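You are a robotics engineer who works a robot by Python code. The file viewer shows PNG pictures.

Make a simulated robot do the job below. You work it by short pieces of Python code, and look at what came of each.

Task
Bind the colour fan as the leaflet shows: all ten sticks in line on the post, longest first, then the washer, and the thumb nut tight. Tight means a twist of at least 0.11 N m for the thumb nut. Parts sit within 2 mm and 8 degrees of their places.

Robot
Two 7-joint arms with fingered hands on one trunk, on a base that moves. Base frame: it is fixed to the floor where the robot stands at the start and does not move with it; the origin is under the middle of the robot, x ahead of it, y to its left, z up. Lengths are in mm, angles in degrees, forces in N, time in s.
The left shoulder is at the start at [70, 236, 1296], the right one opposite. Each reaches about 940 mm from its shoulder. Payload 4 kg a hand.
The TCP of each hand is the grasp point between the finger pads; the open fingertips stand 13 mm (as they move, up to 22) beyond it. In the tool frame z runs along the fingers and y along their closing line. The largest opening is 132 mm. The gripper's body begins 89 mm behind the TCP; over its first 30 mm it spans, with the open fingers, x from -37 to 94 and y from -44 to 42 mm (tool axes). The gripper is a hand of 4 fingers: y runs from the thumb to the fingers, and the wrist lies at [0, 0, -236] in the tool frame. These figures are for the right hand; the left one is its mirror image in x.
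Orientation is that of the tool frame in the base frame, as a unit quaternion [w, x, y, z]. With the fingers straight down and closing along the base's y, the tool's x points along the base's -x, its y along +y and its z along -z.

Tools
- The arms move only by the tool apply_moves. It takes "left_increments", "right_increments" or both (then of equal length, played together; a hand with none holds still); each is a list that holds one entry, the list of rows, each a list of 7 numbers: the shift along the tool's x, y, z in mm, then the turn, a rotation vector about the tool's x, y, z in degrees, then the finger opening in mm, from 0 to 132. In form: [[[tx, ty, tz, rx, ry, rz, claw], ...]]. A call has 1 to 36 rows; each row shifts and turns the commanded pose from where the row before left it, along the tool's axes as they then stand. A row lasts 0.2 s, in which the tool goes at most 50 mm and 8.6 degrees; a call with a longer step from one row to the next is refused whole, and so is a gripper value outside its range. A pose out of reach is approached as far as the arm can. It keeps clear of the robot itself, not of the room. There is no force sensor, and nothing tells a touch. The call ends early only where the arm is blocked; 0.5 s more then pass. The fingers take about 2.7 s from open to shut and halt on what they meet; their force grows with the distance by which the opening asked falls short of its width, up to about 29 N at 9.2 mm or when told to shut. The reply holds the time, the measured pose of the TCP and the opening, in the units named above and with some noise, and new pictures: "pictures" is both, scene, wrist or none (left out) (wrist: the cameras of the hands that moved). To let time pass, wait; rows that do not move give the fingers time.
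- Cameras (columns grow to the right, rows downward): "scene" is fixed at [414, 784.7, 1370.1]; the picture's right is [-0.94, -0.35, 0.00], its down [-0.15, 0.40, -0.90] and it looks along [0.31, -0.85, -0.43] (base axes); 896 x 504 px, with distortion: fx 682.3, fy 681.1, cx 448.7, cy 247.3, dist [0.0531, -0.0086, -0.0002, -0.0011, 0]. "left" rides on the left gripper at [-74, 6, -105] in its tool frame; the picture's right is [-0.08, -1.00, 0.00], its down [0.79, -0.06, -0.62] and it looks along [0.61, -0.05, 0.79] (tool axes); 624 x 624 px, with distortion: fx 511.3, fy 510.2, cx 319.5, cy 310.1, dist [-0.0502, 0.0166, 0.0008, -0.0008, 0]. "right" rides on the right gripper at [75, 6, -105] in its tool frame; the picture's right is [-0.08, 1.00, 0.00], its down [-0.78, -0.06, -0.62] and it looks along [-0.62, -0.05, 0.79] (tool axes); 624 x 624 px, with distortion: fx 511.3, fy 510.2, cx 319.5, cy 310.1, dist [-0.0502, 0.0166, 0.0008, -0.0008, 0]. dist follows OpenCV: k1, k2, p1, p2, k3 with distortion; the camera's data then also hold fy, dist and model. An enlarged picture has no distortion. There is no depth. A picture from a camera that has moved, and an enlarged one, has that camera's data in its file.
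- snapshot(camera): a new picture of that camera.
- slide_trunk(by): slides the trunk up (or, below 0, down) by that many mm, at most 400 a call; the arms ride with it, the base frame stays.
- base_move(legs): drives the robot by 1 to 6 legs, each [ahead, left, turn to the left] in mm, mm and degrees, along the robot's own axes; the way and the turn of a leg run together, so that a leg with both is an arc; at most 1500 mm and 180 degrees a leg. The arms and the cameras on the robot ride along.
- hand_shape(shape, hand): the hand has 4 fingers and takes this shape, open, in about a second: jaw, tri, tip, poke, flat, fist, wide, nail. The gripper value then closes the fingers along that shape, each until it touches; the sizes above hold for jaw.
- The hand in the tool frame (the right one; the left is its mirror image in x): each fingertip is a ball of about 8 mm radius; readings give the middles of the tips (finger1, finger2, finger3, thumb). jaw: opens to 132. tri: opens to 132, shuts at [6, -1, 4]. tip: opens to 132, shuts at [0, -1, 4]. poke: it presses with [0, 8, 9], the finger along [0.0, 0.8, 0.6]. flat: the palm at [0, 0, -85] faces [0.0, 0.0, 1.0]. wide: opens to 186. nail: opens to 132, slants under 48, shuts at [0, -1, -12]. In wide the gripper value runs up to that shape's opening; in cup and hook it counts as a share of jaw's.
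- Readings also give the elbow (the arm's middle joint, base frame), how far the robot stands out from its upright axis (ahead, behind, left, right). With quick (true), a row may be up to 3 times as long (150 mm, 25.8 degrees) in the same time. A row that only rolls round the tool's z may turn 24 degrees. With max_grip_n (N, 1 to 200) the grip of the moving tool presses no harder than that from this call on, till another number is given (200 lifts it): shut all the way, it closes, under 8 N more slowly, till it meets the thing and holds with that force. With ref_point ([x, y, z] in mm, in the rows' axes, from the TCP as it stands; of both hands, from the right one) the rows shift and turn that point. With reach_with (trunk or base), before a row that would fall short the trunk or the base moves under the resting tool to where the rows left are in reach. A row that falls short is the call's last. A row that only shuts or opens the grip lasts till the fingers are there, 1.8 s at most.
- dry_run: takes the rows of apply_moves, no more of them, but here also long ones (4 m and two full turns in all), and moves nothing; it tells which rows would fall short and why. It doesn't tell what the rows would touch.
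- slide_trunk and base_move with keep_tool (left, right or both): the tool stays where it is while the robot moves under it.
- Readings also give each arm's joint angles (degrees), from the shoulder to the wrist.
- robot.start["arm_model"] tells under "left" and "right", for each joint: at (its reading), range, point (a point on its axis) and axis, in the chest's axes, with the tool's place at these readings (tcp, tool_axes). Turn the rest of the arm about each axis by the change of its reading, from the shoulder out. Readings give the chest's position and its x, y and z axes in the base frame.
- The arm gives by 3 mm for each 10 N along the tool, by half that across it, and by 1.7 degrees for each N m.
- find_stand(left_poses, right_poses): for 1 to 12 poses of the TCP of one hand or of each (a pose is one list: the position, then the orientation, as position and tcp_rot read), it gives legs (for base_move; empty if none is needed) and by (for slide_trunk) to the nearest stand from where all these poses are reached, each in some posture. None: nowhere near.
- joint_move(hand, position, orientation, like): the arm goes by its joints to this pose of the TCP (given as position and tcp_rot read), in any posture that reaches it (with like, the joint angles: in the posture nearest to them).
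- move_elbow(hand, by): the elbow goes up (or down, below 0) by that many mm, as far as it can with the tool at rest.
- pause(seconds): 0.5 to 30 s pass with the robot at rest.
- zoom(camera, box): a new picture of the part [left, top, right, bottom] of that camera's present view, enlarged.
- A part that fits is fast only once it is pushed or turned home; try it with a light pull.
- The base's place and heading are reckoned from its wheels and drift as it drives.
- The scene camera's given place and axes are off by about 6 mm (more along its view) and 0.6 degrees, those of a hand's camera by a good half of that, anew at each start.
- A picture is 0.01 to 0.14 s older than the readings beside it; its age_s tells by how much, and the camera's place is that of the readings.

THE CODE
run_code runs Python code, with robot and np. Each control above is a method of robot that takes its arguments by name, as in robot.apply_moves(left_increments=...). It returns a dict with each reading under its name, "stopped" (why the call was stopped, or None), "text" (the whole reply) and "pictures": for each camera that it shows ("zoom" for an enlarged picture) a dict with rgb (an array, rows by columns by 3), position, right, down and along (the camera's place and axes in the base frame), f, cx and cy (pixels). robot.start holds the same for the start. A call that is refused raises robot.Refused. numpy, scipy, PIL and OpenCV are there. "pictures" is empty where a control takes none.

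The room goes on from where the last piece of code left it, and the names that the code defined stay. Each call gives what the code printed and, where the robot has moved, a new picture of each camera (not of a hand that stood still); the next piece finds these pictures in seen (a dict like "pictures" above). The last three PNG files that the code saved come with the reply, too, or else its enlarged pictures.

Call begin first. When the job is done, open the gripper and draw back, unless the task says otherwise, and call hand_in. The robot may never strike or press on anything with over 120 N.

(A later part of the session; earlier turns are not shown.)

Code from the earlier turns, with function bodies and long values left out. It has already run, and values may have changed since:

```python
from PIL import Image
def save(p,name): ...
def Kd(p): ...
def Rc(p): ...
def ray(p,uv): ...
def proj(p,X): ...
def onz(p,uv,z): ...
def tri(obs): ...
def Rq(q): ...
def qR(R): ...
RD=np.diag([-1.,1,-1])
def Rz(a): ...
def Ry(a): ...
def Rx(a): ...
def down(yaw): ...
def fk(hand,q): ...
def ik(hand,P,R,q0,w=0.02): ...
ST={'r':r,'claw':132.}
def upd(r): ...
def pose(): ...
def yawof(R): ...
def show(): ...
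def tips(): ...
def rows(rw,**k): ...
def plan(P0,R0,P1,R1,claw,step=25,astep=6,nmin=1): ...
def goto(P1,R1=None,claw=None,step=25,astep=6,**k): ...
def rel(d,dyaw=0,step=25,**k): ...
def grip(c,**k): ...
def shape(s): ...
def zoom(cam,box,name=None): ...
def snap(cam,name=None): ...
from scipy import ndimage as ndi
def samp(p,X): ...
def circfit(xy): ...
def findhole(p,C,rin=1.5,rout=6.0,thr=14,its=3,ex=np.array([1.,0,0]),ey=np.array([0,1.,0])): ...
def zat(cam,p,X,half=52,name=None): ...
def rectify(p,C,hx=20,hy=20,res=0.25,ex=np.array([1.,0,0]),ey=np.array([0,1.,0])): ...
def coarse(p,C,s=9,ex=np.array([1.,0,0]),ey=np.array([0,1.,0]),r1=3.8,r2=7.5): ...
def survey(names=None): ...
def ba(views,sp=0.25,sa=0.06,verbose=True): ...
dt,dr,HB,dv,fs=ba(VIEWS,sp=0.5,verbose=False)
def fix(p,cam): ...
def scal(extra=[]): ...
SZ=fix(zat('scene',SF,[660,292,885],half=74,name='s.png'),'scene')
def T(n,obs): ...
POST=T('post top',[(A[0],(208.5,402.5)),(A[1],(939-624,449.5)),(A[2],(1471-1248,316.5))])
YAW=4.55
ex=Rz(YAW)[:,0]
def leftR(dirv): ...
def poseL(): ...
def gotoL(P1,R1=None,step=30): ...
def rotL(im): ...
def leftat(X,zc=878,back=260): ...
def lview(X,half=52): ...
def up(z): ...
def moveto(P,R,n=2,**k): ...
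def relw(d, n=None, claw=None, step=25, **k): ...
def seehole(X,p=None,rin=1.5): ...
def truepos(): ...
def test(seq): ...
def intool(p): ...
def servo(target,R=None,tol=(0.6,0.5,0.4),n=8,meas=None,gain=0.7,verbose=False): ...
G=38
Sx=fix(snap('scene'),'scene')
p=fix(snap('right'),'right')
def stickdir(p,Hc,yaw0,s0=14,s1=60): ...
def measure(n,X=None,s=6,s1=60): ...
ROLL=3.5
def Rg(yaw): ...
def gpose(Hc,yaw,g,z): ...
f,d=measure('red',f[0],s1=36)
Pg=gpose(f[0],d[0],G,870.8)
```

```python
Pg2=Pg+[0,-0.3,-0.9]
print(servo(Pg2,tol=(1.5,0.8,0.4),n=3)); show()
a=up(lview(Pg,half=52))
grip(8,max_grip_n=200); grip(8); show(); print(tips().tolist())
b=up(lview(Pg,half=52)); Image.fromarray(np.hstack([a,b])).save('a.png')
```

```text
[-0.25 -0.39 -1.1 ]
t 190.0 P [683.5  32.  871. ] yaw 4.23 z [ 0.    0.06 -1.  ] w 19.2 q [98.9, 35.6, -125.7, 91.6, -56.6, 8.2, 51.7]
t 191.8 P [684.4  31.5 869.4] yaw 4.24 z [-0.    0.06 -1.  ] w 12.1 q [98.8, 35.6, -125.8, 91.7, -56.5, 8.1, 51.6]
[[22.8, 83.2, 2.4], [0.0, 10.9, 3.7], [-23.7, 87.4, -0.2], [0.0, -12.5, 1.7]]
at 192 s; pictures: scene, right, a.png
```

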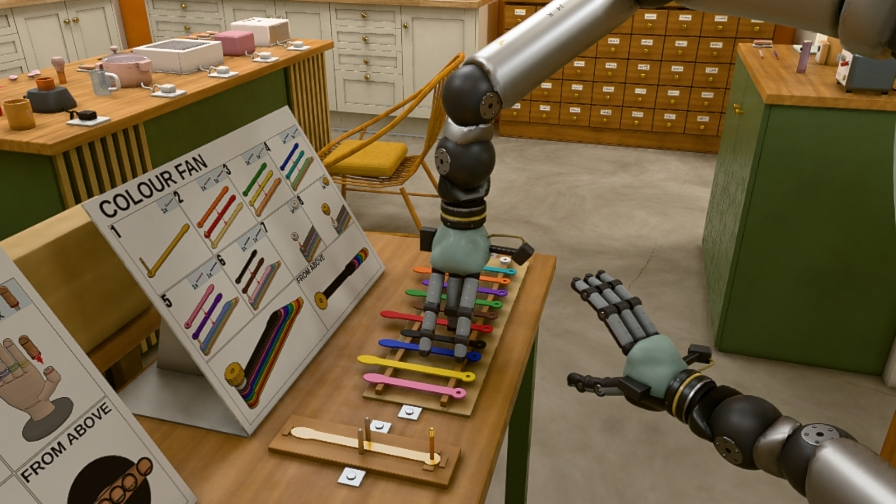

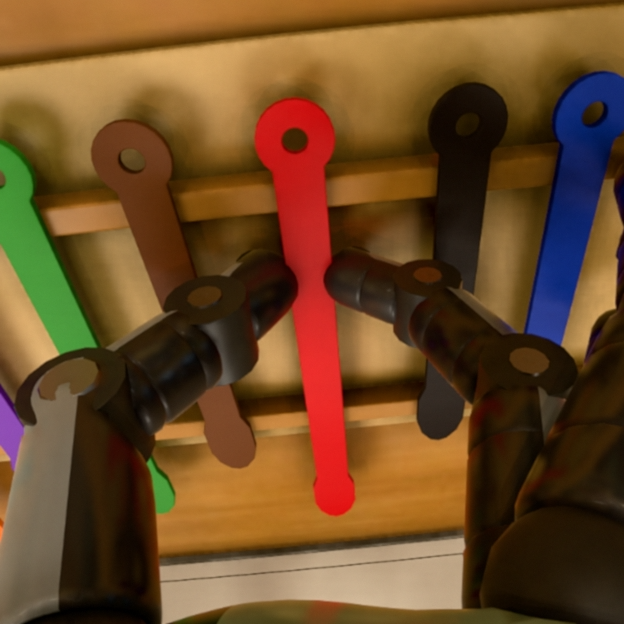

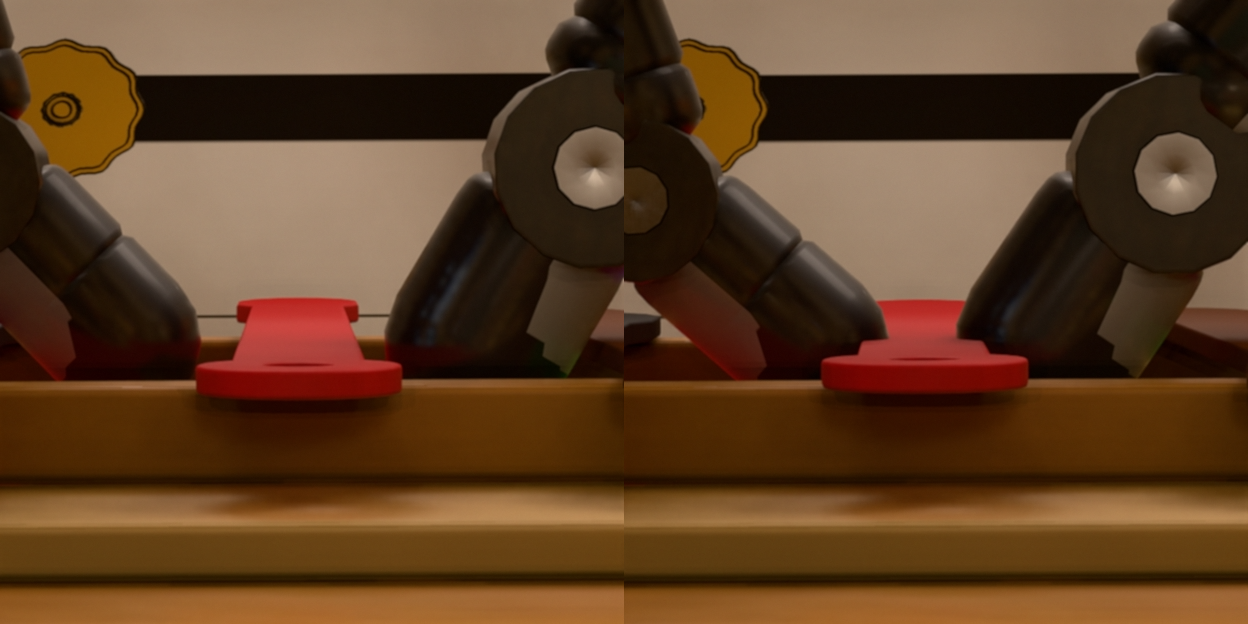

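```python
relw([0,0,7],step=2); show(); print(tips().tolist())
a=up(lview(Pg,half=52))
upd(robot.pause(seconds=2)); show(); print(tips().tolist())
b=up(lview(Pg,half=52)); Image.fromarray(np.hstack([a,b])).save('a.png')
Sx=fix(snap('scene'),'scene'); z=zat('scene',Sx,pose()[0]+[30,20,-5],half=110,name='b.png')
```

```text
t 193.0 P [683.7  32.8 875.4] yaw 4.24 z [-0.    0.06 -1.  ] w 11.5 q [100.3, 35.5, -126.9, 92.4, -56.1, 8.9, 52.4]
[[23.5, 78.5, 3.7], [-0.4, 12.2, 3.4], [-23.7, 87.4, -0.2], [0.1, -13.2, 2.9]]
t 195.0 P [683.5  32.3 875.3] yaw 4.23 z [-0.    0.06 -1.  ] w 11.5 q [100.3, 35.6, -126.9, 92.5, -56.1, 8.9, 52.3]
[[23.5, 78.5, 3.7], [-0.4, 12.2, 3.4], [-23.7, 87.4, -0.2], [0.1, -13.2, 2.9]]
at 195 s; pictures: scene, right, a.png, b.png
```

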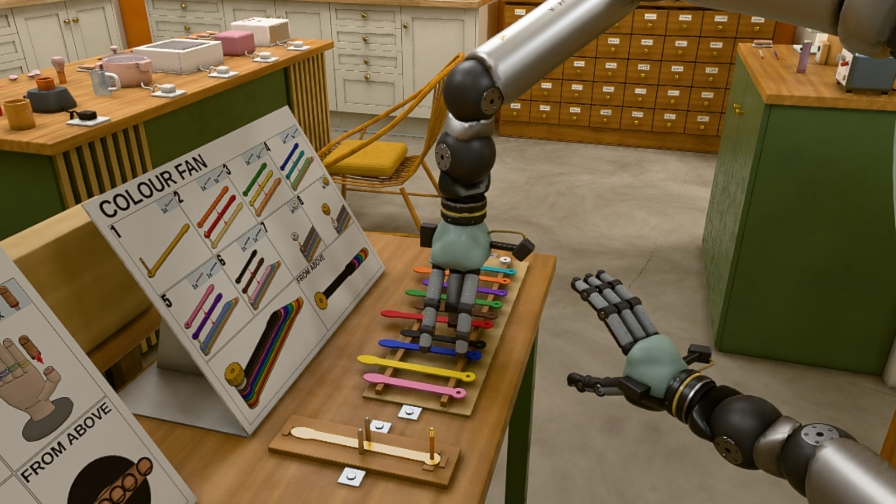

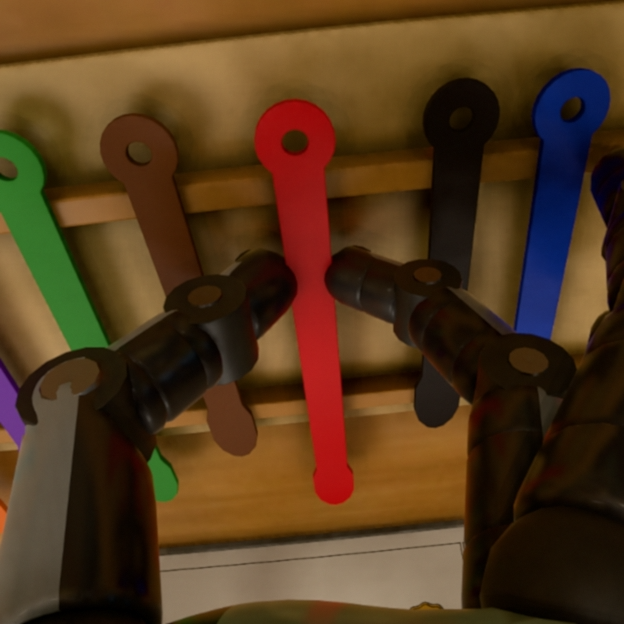

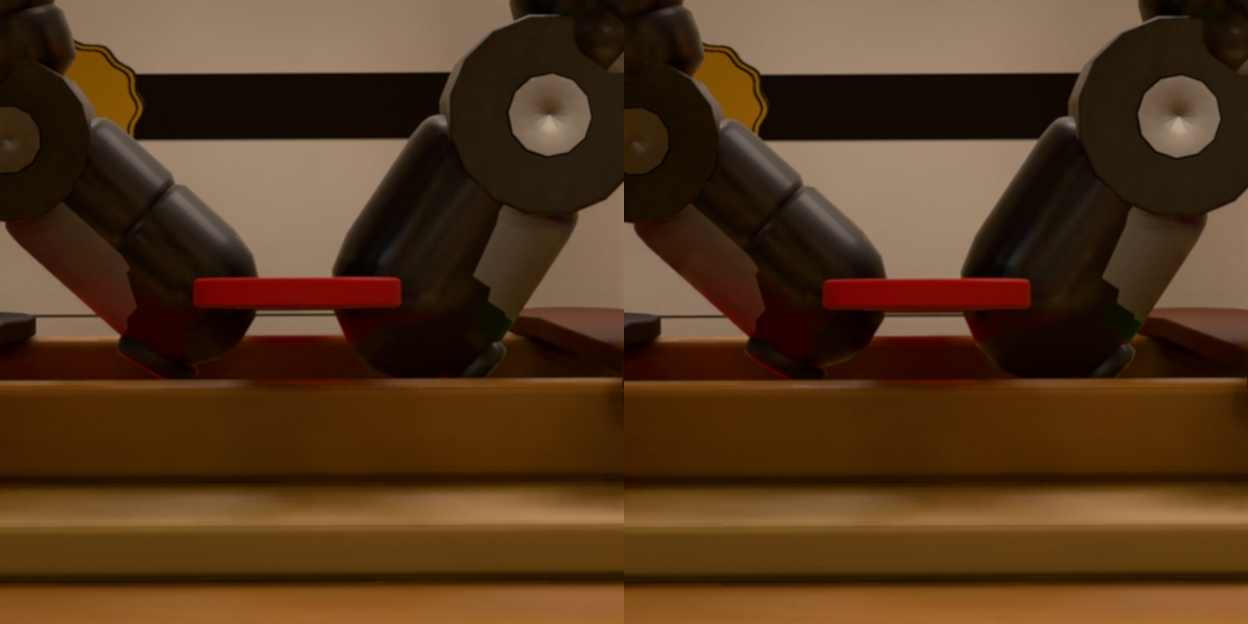

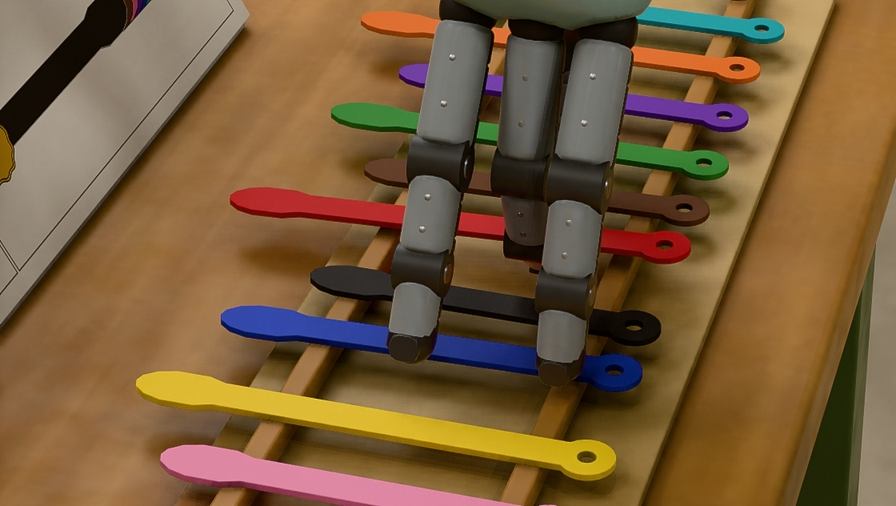

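```python
relw([0,0,20],step=4); show()
ims=[]
for i in range(3):
    Sx=fix(snap('scene'),'scene'); z=zat('scene',Sx,pose()[0]+[40,0,-5],half=80); ims.append(z['rgb'][130:380]); 
    if i<2: upd(robot.pause(seconds=3))
Image.fromarray(np.vstack(ims)).save('b.png')
Image.fromarray(up(lview(pose()[0]-[0,0,8],half=52))).save('a.png'); show()
```

```text
t 196.5 P [682.1  31.4 895.5] yaw 4.23 z [-0.    0.06 -1.  ] w 11.5 q [102.4, 36.5, -126.0, 94.1, -58.1, 9.8, 52.7]
t 202.5 P [682.9  30.8 894.4] yaw 4.23 z [-0.    0.06 -1.  ] w 11.5 q [102.4, 36.5, -126.0, 94.0, -58.1, 9.8, 52.7]
at 202 s; pictures: scene, right, b.png, a.png
```

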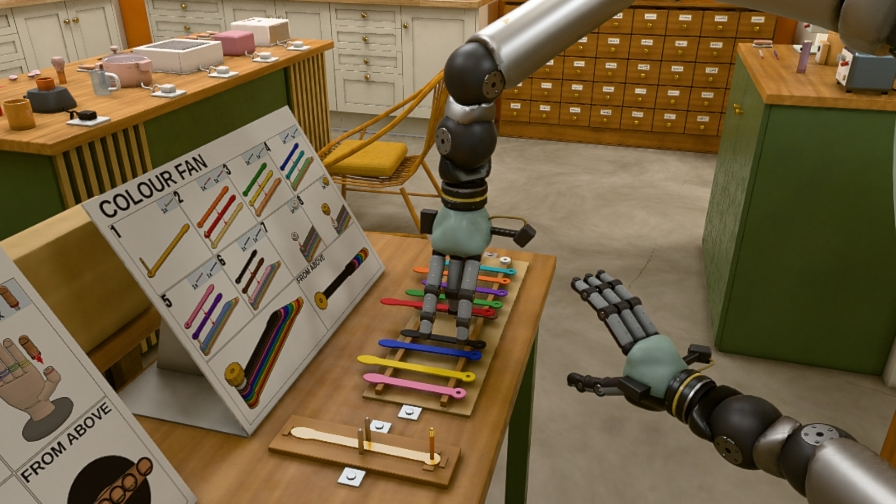

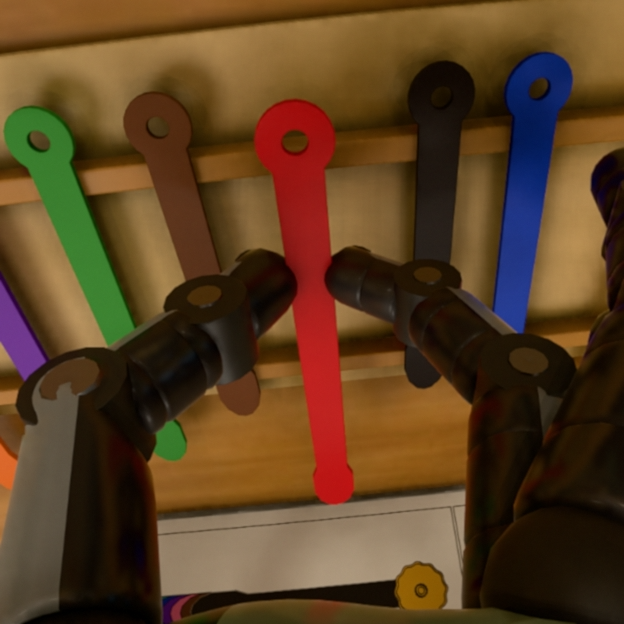

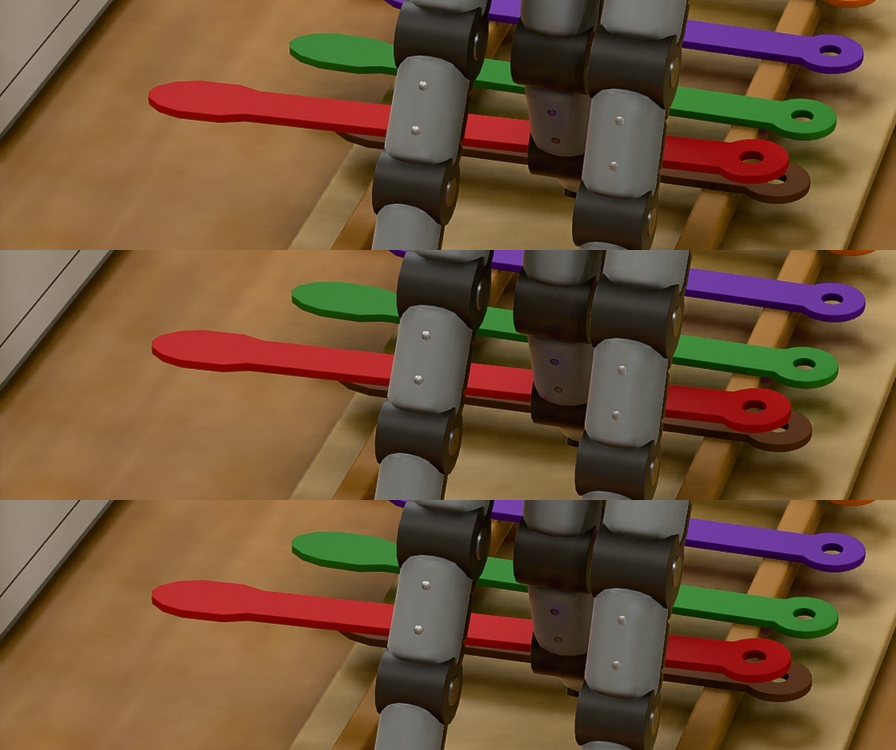

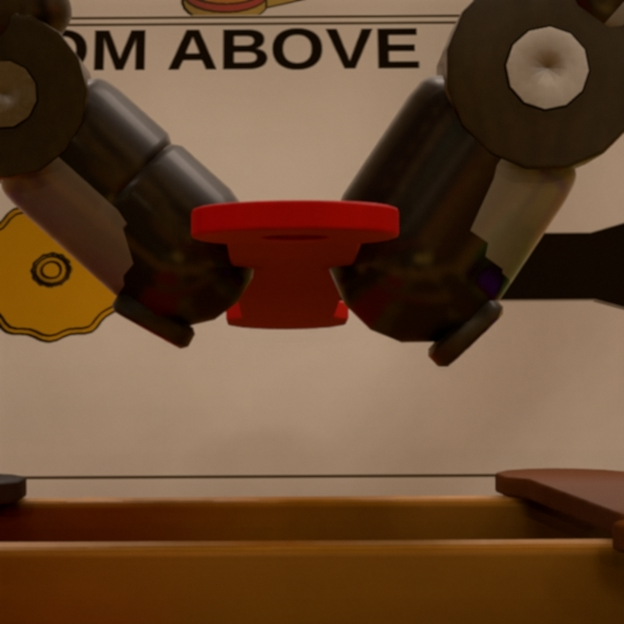

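```python
SF=fix(snap('scene'),'scene')
# tie the scene camera exactly to the post top
o,v=ray(SZ,(656.5,188.5)); w=POST-o; SOFF=w-v*(w@v); print('scene offset at post',SOFF)
def fixS(p,jig=True):
    q=fix(p,'scene'); 
    if jig: q=dict(q); q['position']=q['position']+SOFF
    return q
def heldhole(Ht,jig=True,pins=False,keep=None):
    P,R=pose(); X=P+R@Ht
    p=fix(snap('right'),'right'); z=fix(zat('right',p,X,half=60),'right'); C,sc=coarse(z,X,s=4); f=findhole(z,C)
    s=fixS(zat('scene',SF,X,half=74),jig); C2,sc2=coarse(s,f[0],s=3.5); f2=findhole(s,C2)
    if keep is not None: keep.update(z=z,s=s,p=p,f=f,f2=f2)
    Xw,e=tri([(z,proj(z,f[0])),(s,proj(s,f2[0]))])
    return Xw,e[0]*2,R.T@(Xw-P),(round(f[1],2),round(f2[1],2))
Ht=np.array([38.5,-1,1.5]); res=heldhole(Ht,jig=False); print(res); Ht=res[2]
PITCH=-1.8
def Rp(yaw,pitch=None): return Rz(yaw)@Ry(PITCH if pitch is None else pitch)@Rx(ROLL)@RD
relw([0,0,50],step=12)
R1=Rp(YAW); goto(POST+[0,0,40]-R1@Ht,R1,step=25); show()
leftat(POST,zc=895)
goto(POST+[0,0,14]-R1@Ht,R1,step=8); show()
k={}; res=heldhole(Ht,keep=k); print(res,res[0]-POST)
Image.fromarray(np.hstack([up(lview(POST,half=60)),k['z']['rgb']])).save('a.png'); save(k['s'],'b.png')
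```

```text
scene offset at post [ 0.44 -0.03  0.23]
(array([644.57,  26.87, 894.02]), np.float64(0.7758946106137773), array([38.51, -1.1 ,  0.15]), (np.float64(3.0), np.float64(3.07)))
t 206.6 P [664.1 288.1 940.1] yaw 4.76 z [ 0.02  0.07 -1.  ] w 11.5 q [101.0, 6.5, -113.4, 87.2, -64.2, 11.1, 76.9]
t 210.5 P [662.1 284.6 920.1] yaw 4.77 z [ 0.02  0.06 -1.  ] w 11.0 q [99.7, 5.9, -115.6, 86.8, -62.3, 9.9, 77.0]
(array([623.4 , 282.31, 919.06]), np.float64(0.5153794671396705), array([38.77,  0.94, -0.01]), (np.float64(3.04), np.float64(3.0))) [-1.86 -0.04 16.83]
at 211 s; pictures: scene, right, left, a.png, b.png
```

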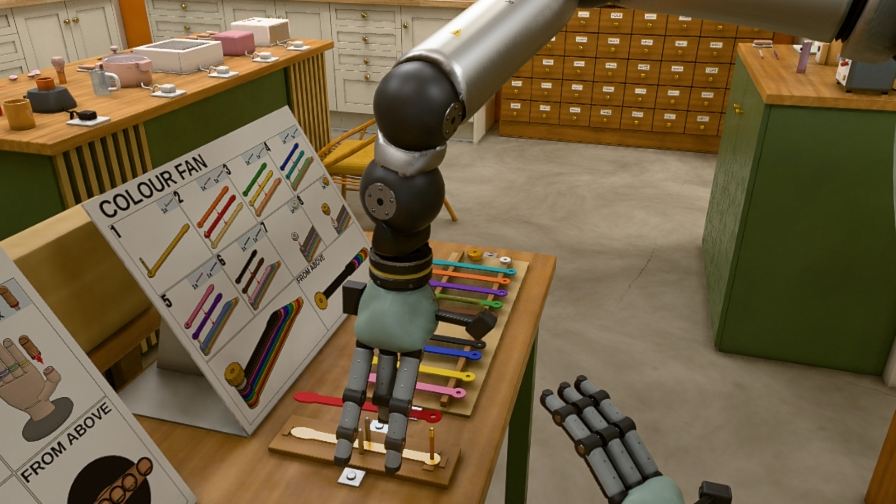

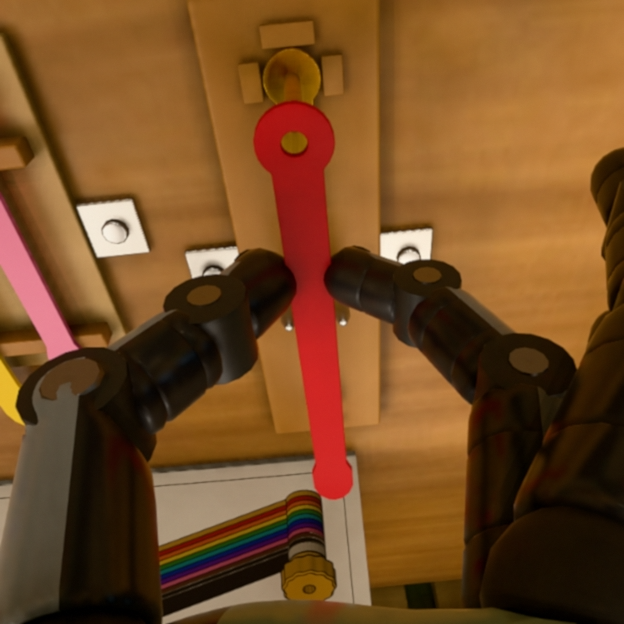

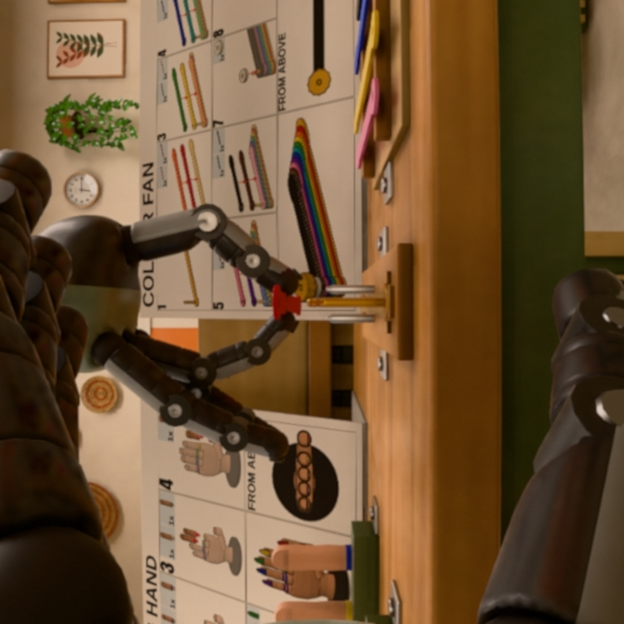

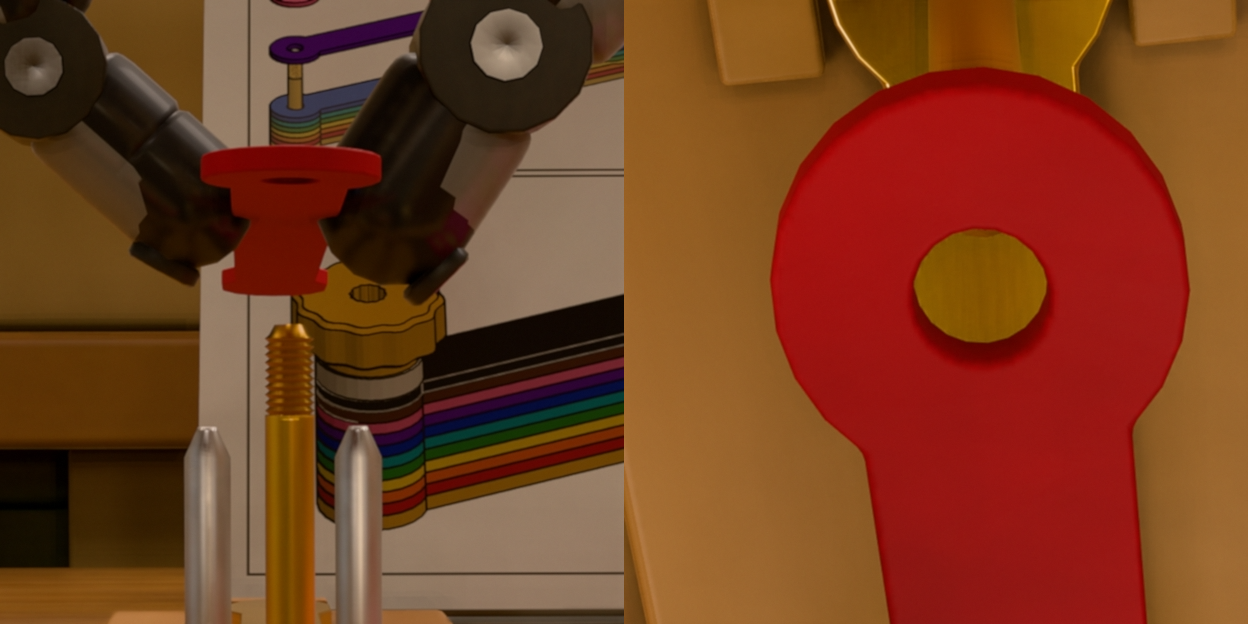

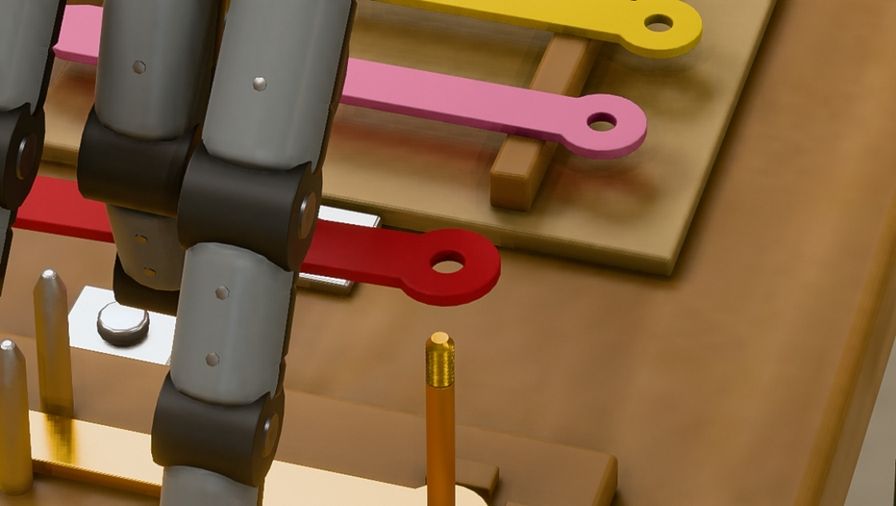

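```python
def settle(t=0.6): upd(robot.pause(seconds=t))
LAST={}
def mh():
    global Ht
    settle(); res=heldhole(Ht,keep=LAST); LAST['res']=res; LAST['X']=res[0]; return res[0]
Ht=np.array([38.6,0,0.1])
goto(pose()[0],Rp(YAW-0.3,-3.0))
e=servo(POST+[0,0,7],tol=(0.7,0.7,1),meas=mh,verbose=True,n=4)
e=servo(POST+[0,0,4.3],tol=(0.4,0.4,0.8),meas=mh,verbose=True,n=8); show(); print(LAST['res'])
def look3(half=60):
    Image.fromarray(np.hstack([up(lview(POST-[0,0,10],half=half)),LAST['z']['rgb']])).save('a.png'); save(LAST['s'],'b.png')
look3()
```

```text
e [ 1.22  0.15 -8.92]
   e [-0.59  0.83  0.45]
   e [-0.57  0.37  0.14]
   e [-0.57  0.39 -2.46]
   e [ 0.48 -0.3  -1.3 ]
   e [ 0.42 -0.06 -0.68]
   e [-0.58  1.01  1.33]
   e [ 0.2  -0.08 -0.37]
t 218.9 P [663.9 285.7 908.7] yaw 3.80 z [ 0.05  0.07 -1.  ] w 11.0 q [98.5, 6.4, -115.8, 87.6, -61.2, 6.9, 78.1]
(array([625.06, 282.43, 906.91]), np.float64(0.4811189069611356), array([39.01, -0.66, -0.44]), (np.float64(3.01), np.float64(3.0)))
at 219 s; pictures: scene, right, a.png, b.png
```

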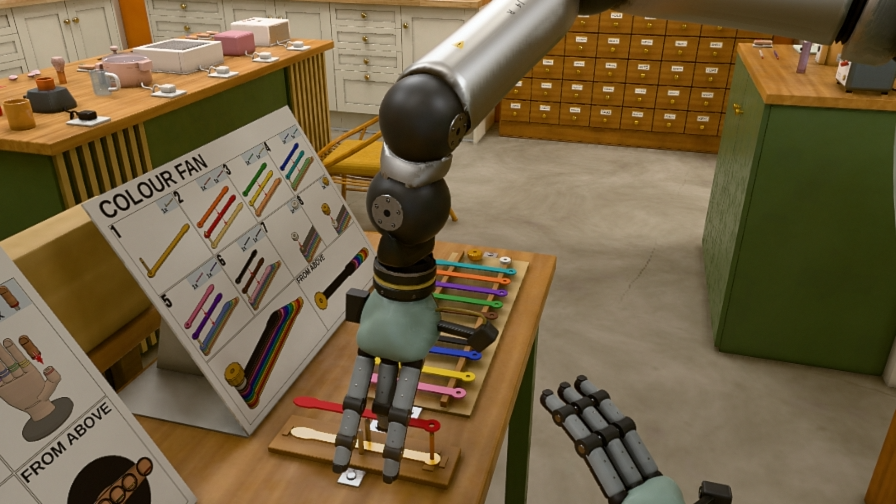

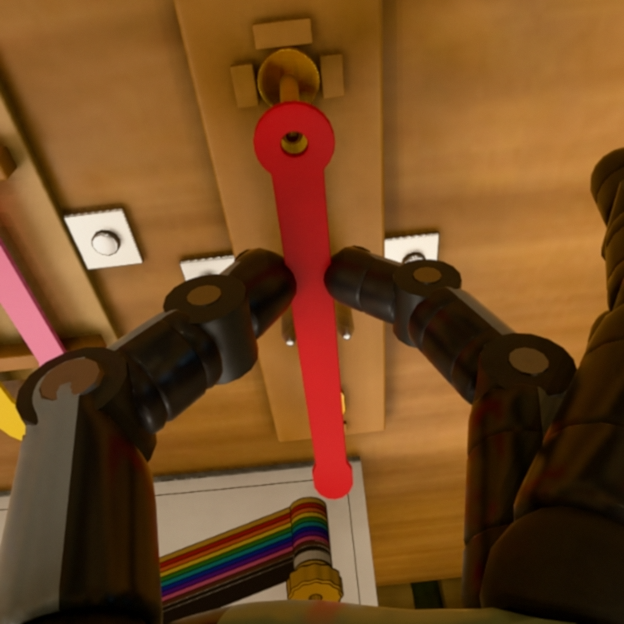

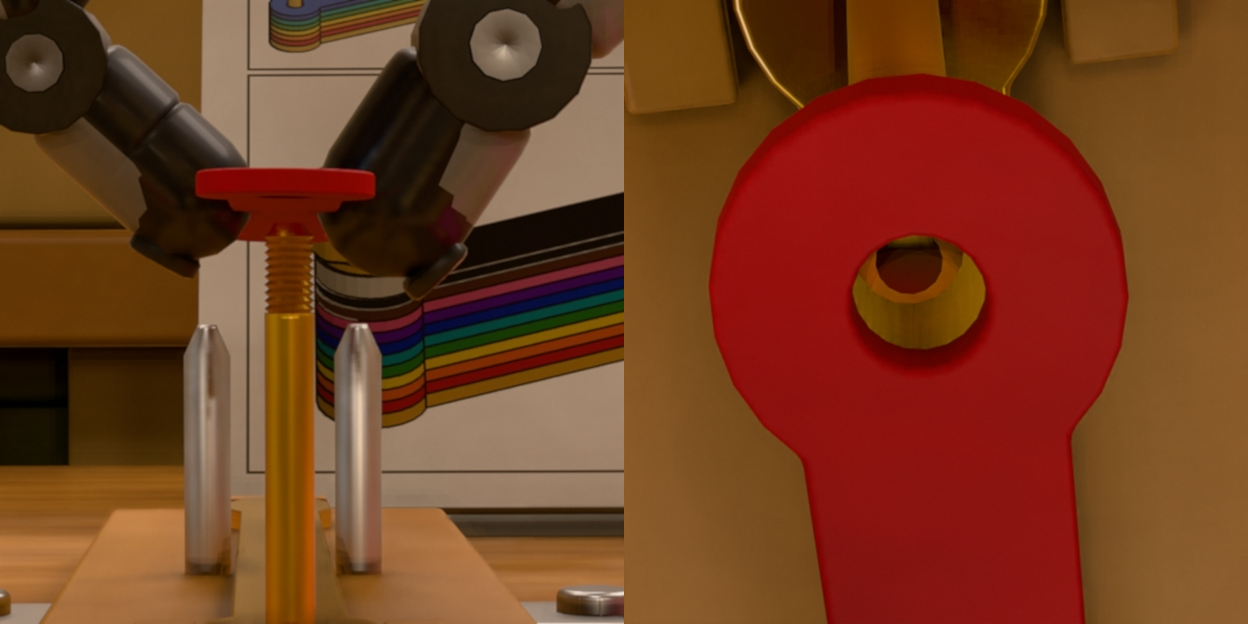

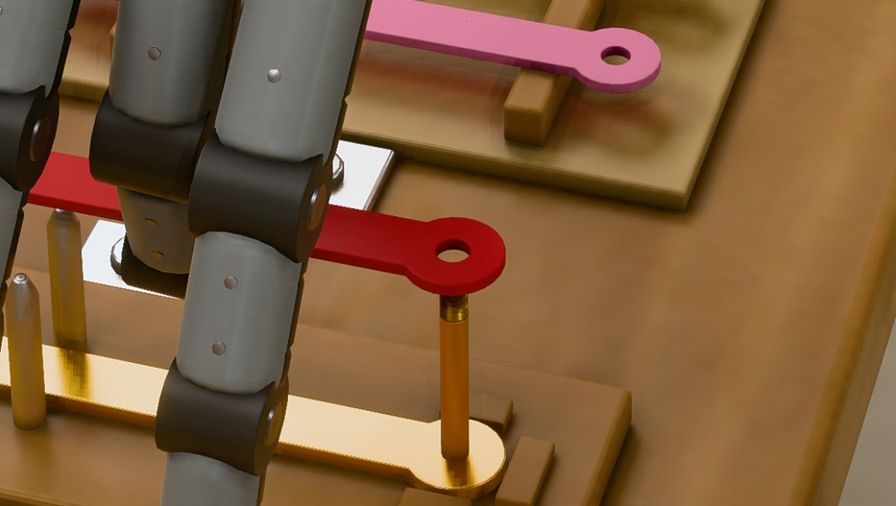

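```python
relw([0.1,-0.3,-7],n=4); settle(); show()
def pics(X=None):
    P,R=pose(); X=P+R@Ht
    p=fix(snap('right'),'right'); LAST['z']=fix(zat('right',p,X,half=60),'right'); LAST['s']=fixS(zat('scene',SF,POST+[50,5,-15],half=100)); look3()
pics()
```

```text
t 220.6 P [664.3 286.4 901.8] yaw 3.80 z [ 0.05  0.07 -1.  ] w 11.0 q [97.8, 6.1, -116.1, 86.9, -60.8, 6.6, 77.7]
at 221 s; pictures: scene, right, a.png, b.png
```

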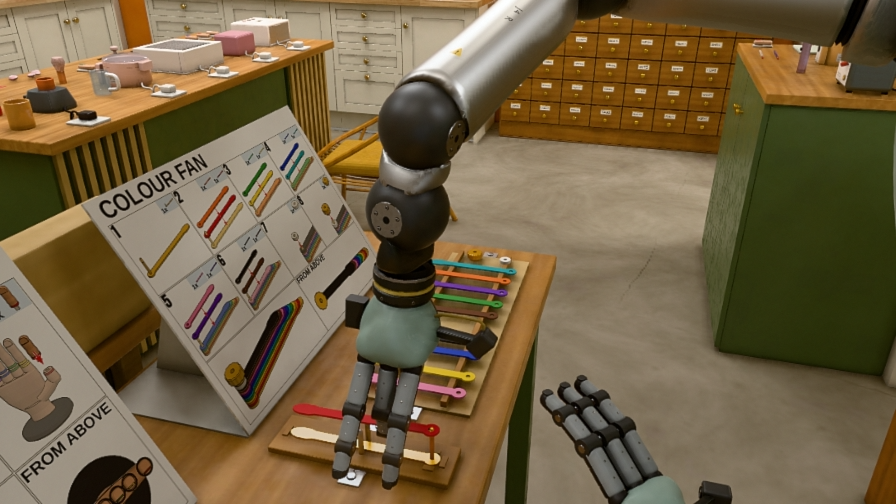

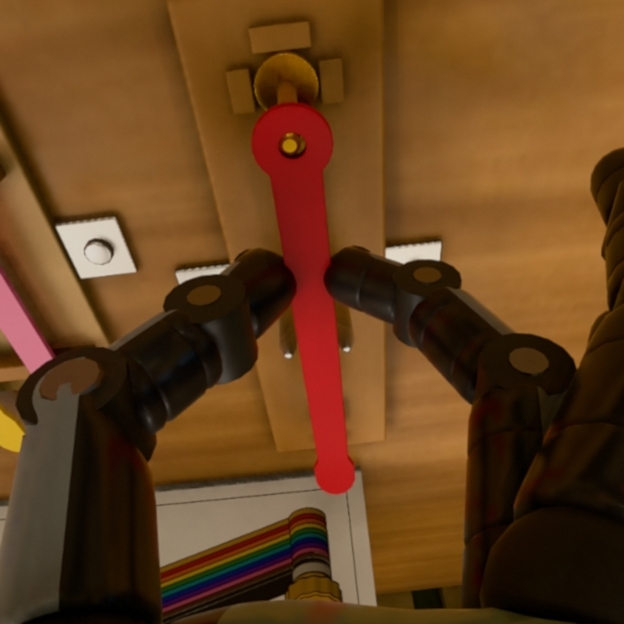

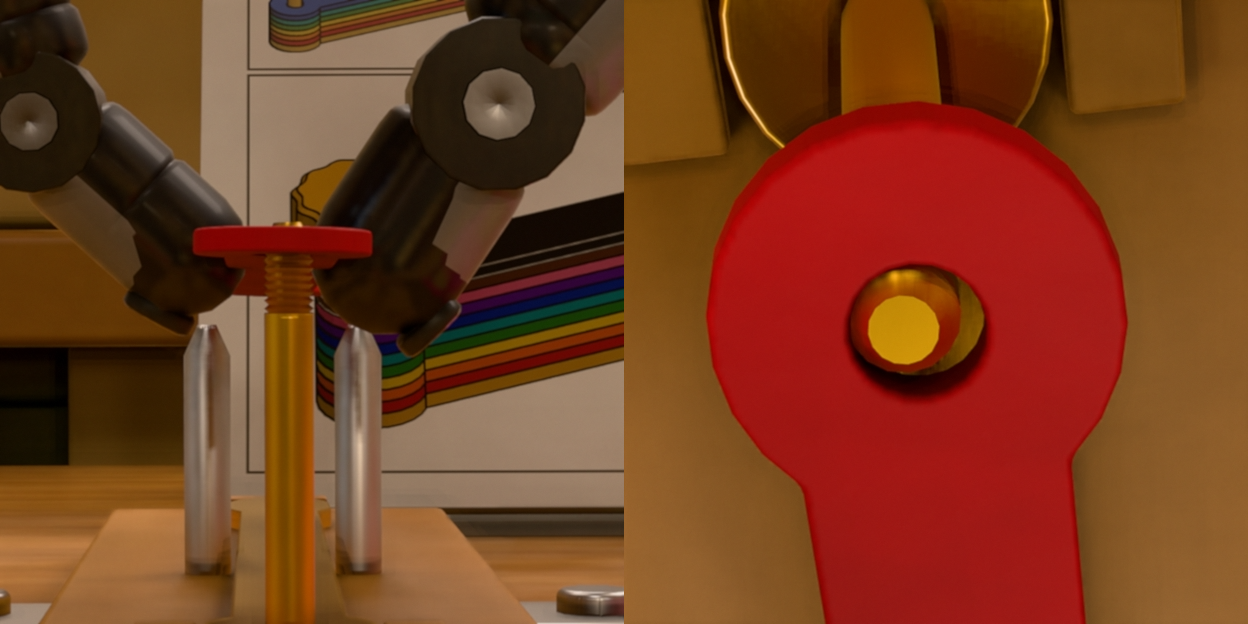

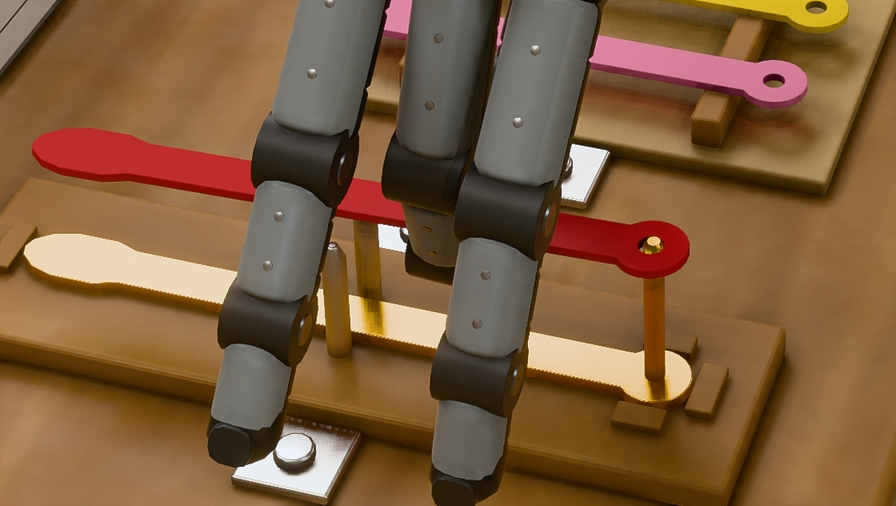

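```python
def descend(xy,zend,stepz=4,verbose=True):
    for i in range(20):
        P=pose()[0]; dz=max(zend-P[2],-stepz)
        if dz>-0.8: break
        e=np.array(xy)-P[:2]; r=relw([*(0.6*np.clip(e,-1.5,1.5)),dz],n=3); settle(0.5)
        if verbose: print(pose()[0]-[*xy,0],ST['r']['right_gripper_width'])
        if r.get('stopped'): break
XY=np.array([663.95,285.3])
relw([-0.2,-0.8,-1]); settle(); print(pose()[0])
descend(XY,887); pics()
```

```text
[662.6 285.2 901.7]
[ -0.05  -0.1  898.5 ] 11.0
[  0.55   0.5  893.  ] 11.0
[ -0.75  -0.2  889.2 ] 11.3
[  1.25  -0.6  887.6 ] 11.3
at 227 s; pictures: scene, right, a.png, b.png
```

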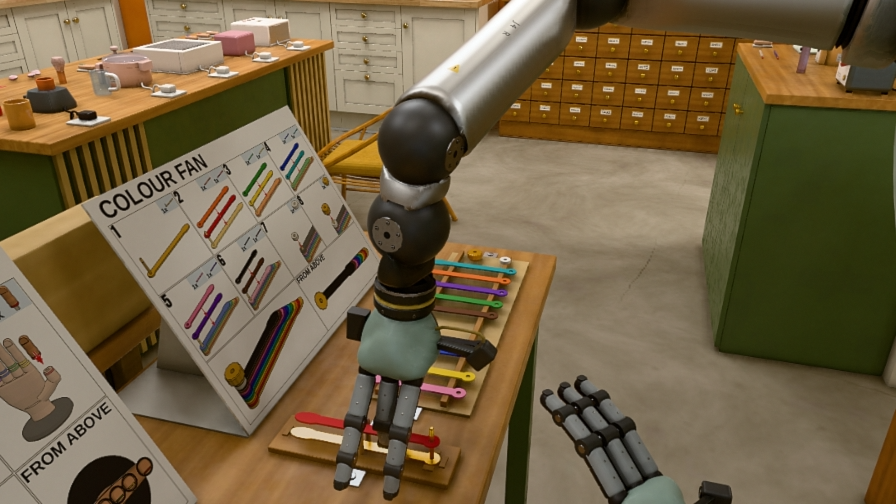

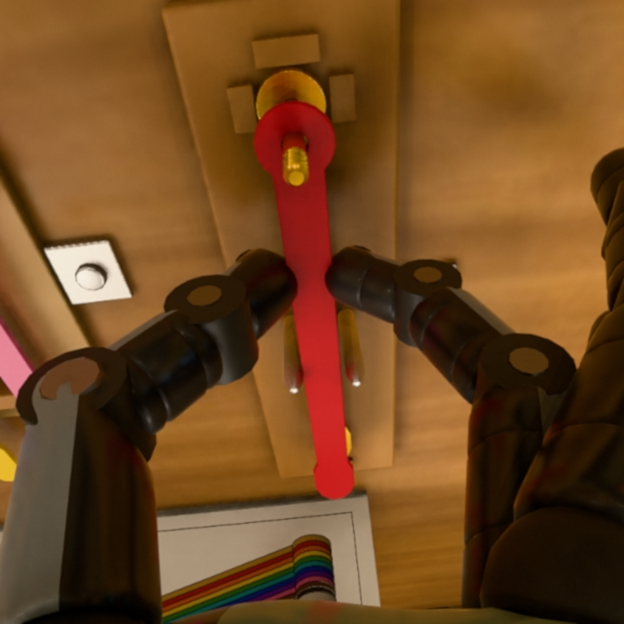

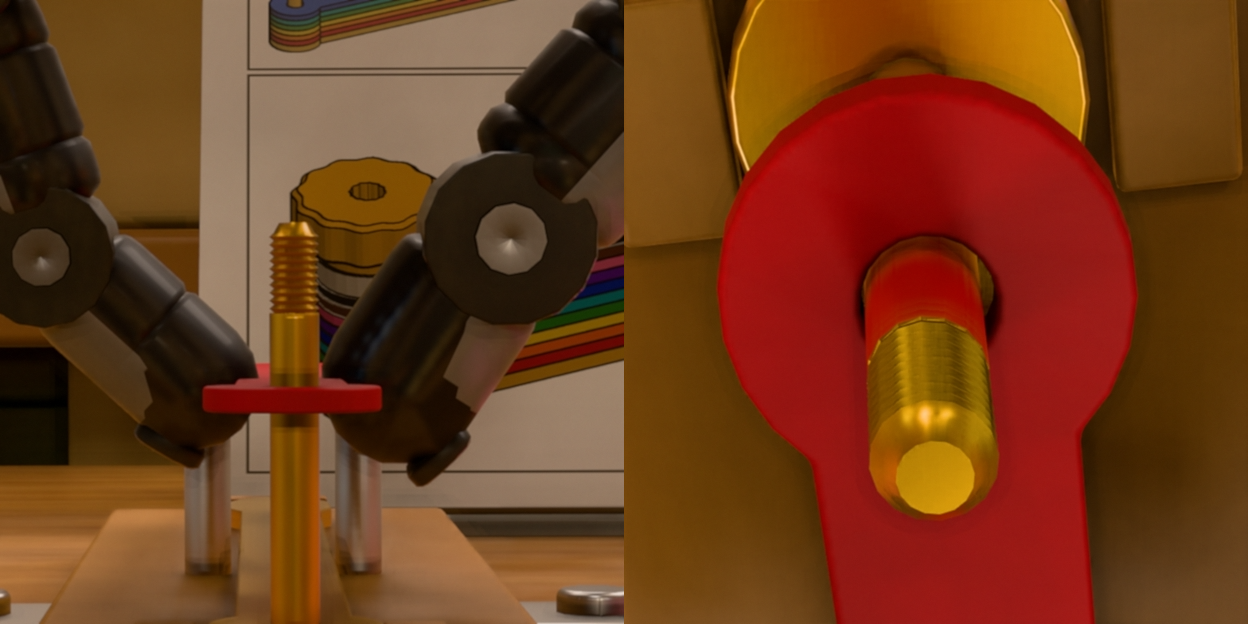

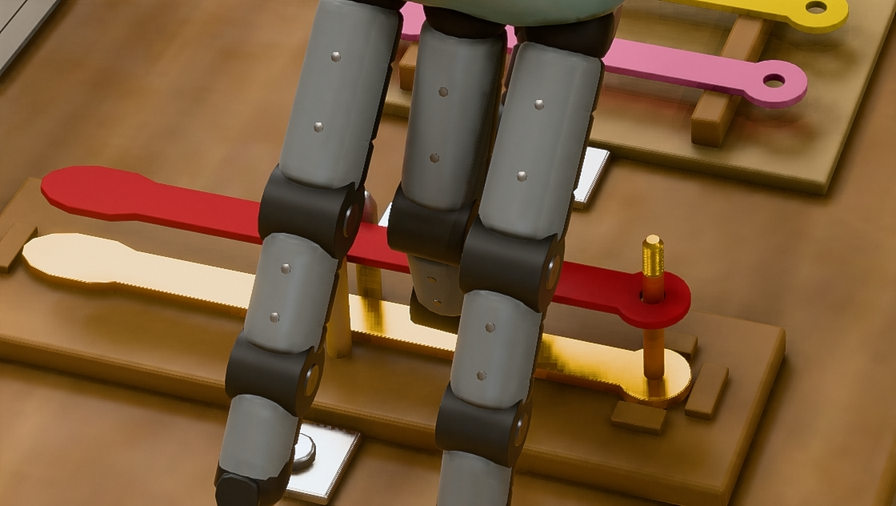

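```python
descend(XY+[0,-0.2],874.5)
a=up(lview(POST-[0,0,25],half=60))
grip(20); grip(20); show()
b=up(lview(POST-[0,0,25],half=60)); Image.fromarray(np.hstack([a,b])).save('a.png')
relw([0,0,25],step=8); relw([0,0,45],step=20)
zat('scene',SF,POST+[70,5,-25],half=100,name='b.png')
```

```text
[  0.65   0.3  884.1 ] 11.3
[ -2.25  -0.7  878.6 ] 11.3
[ -0.25   0.1  875.9 ] 11.3
[  0.35   0.3  873.9 ] 11.3
t 234.7 P [664.3 285.4 874. ] yaw 3.80 z [ 0.05  0.07 -1.  ] w 21.9 q [94.7, 5.5, -117.5, 84.8, -59.1, 4.7, 76.4]
at 237 s; pictures: scene, right, a.png, b.png
```

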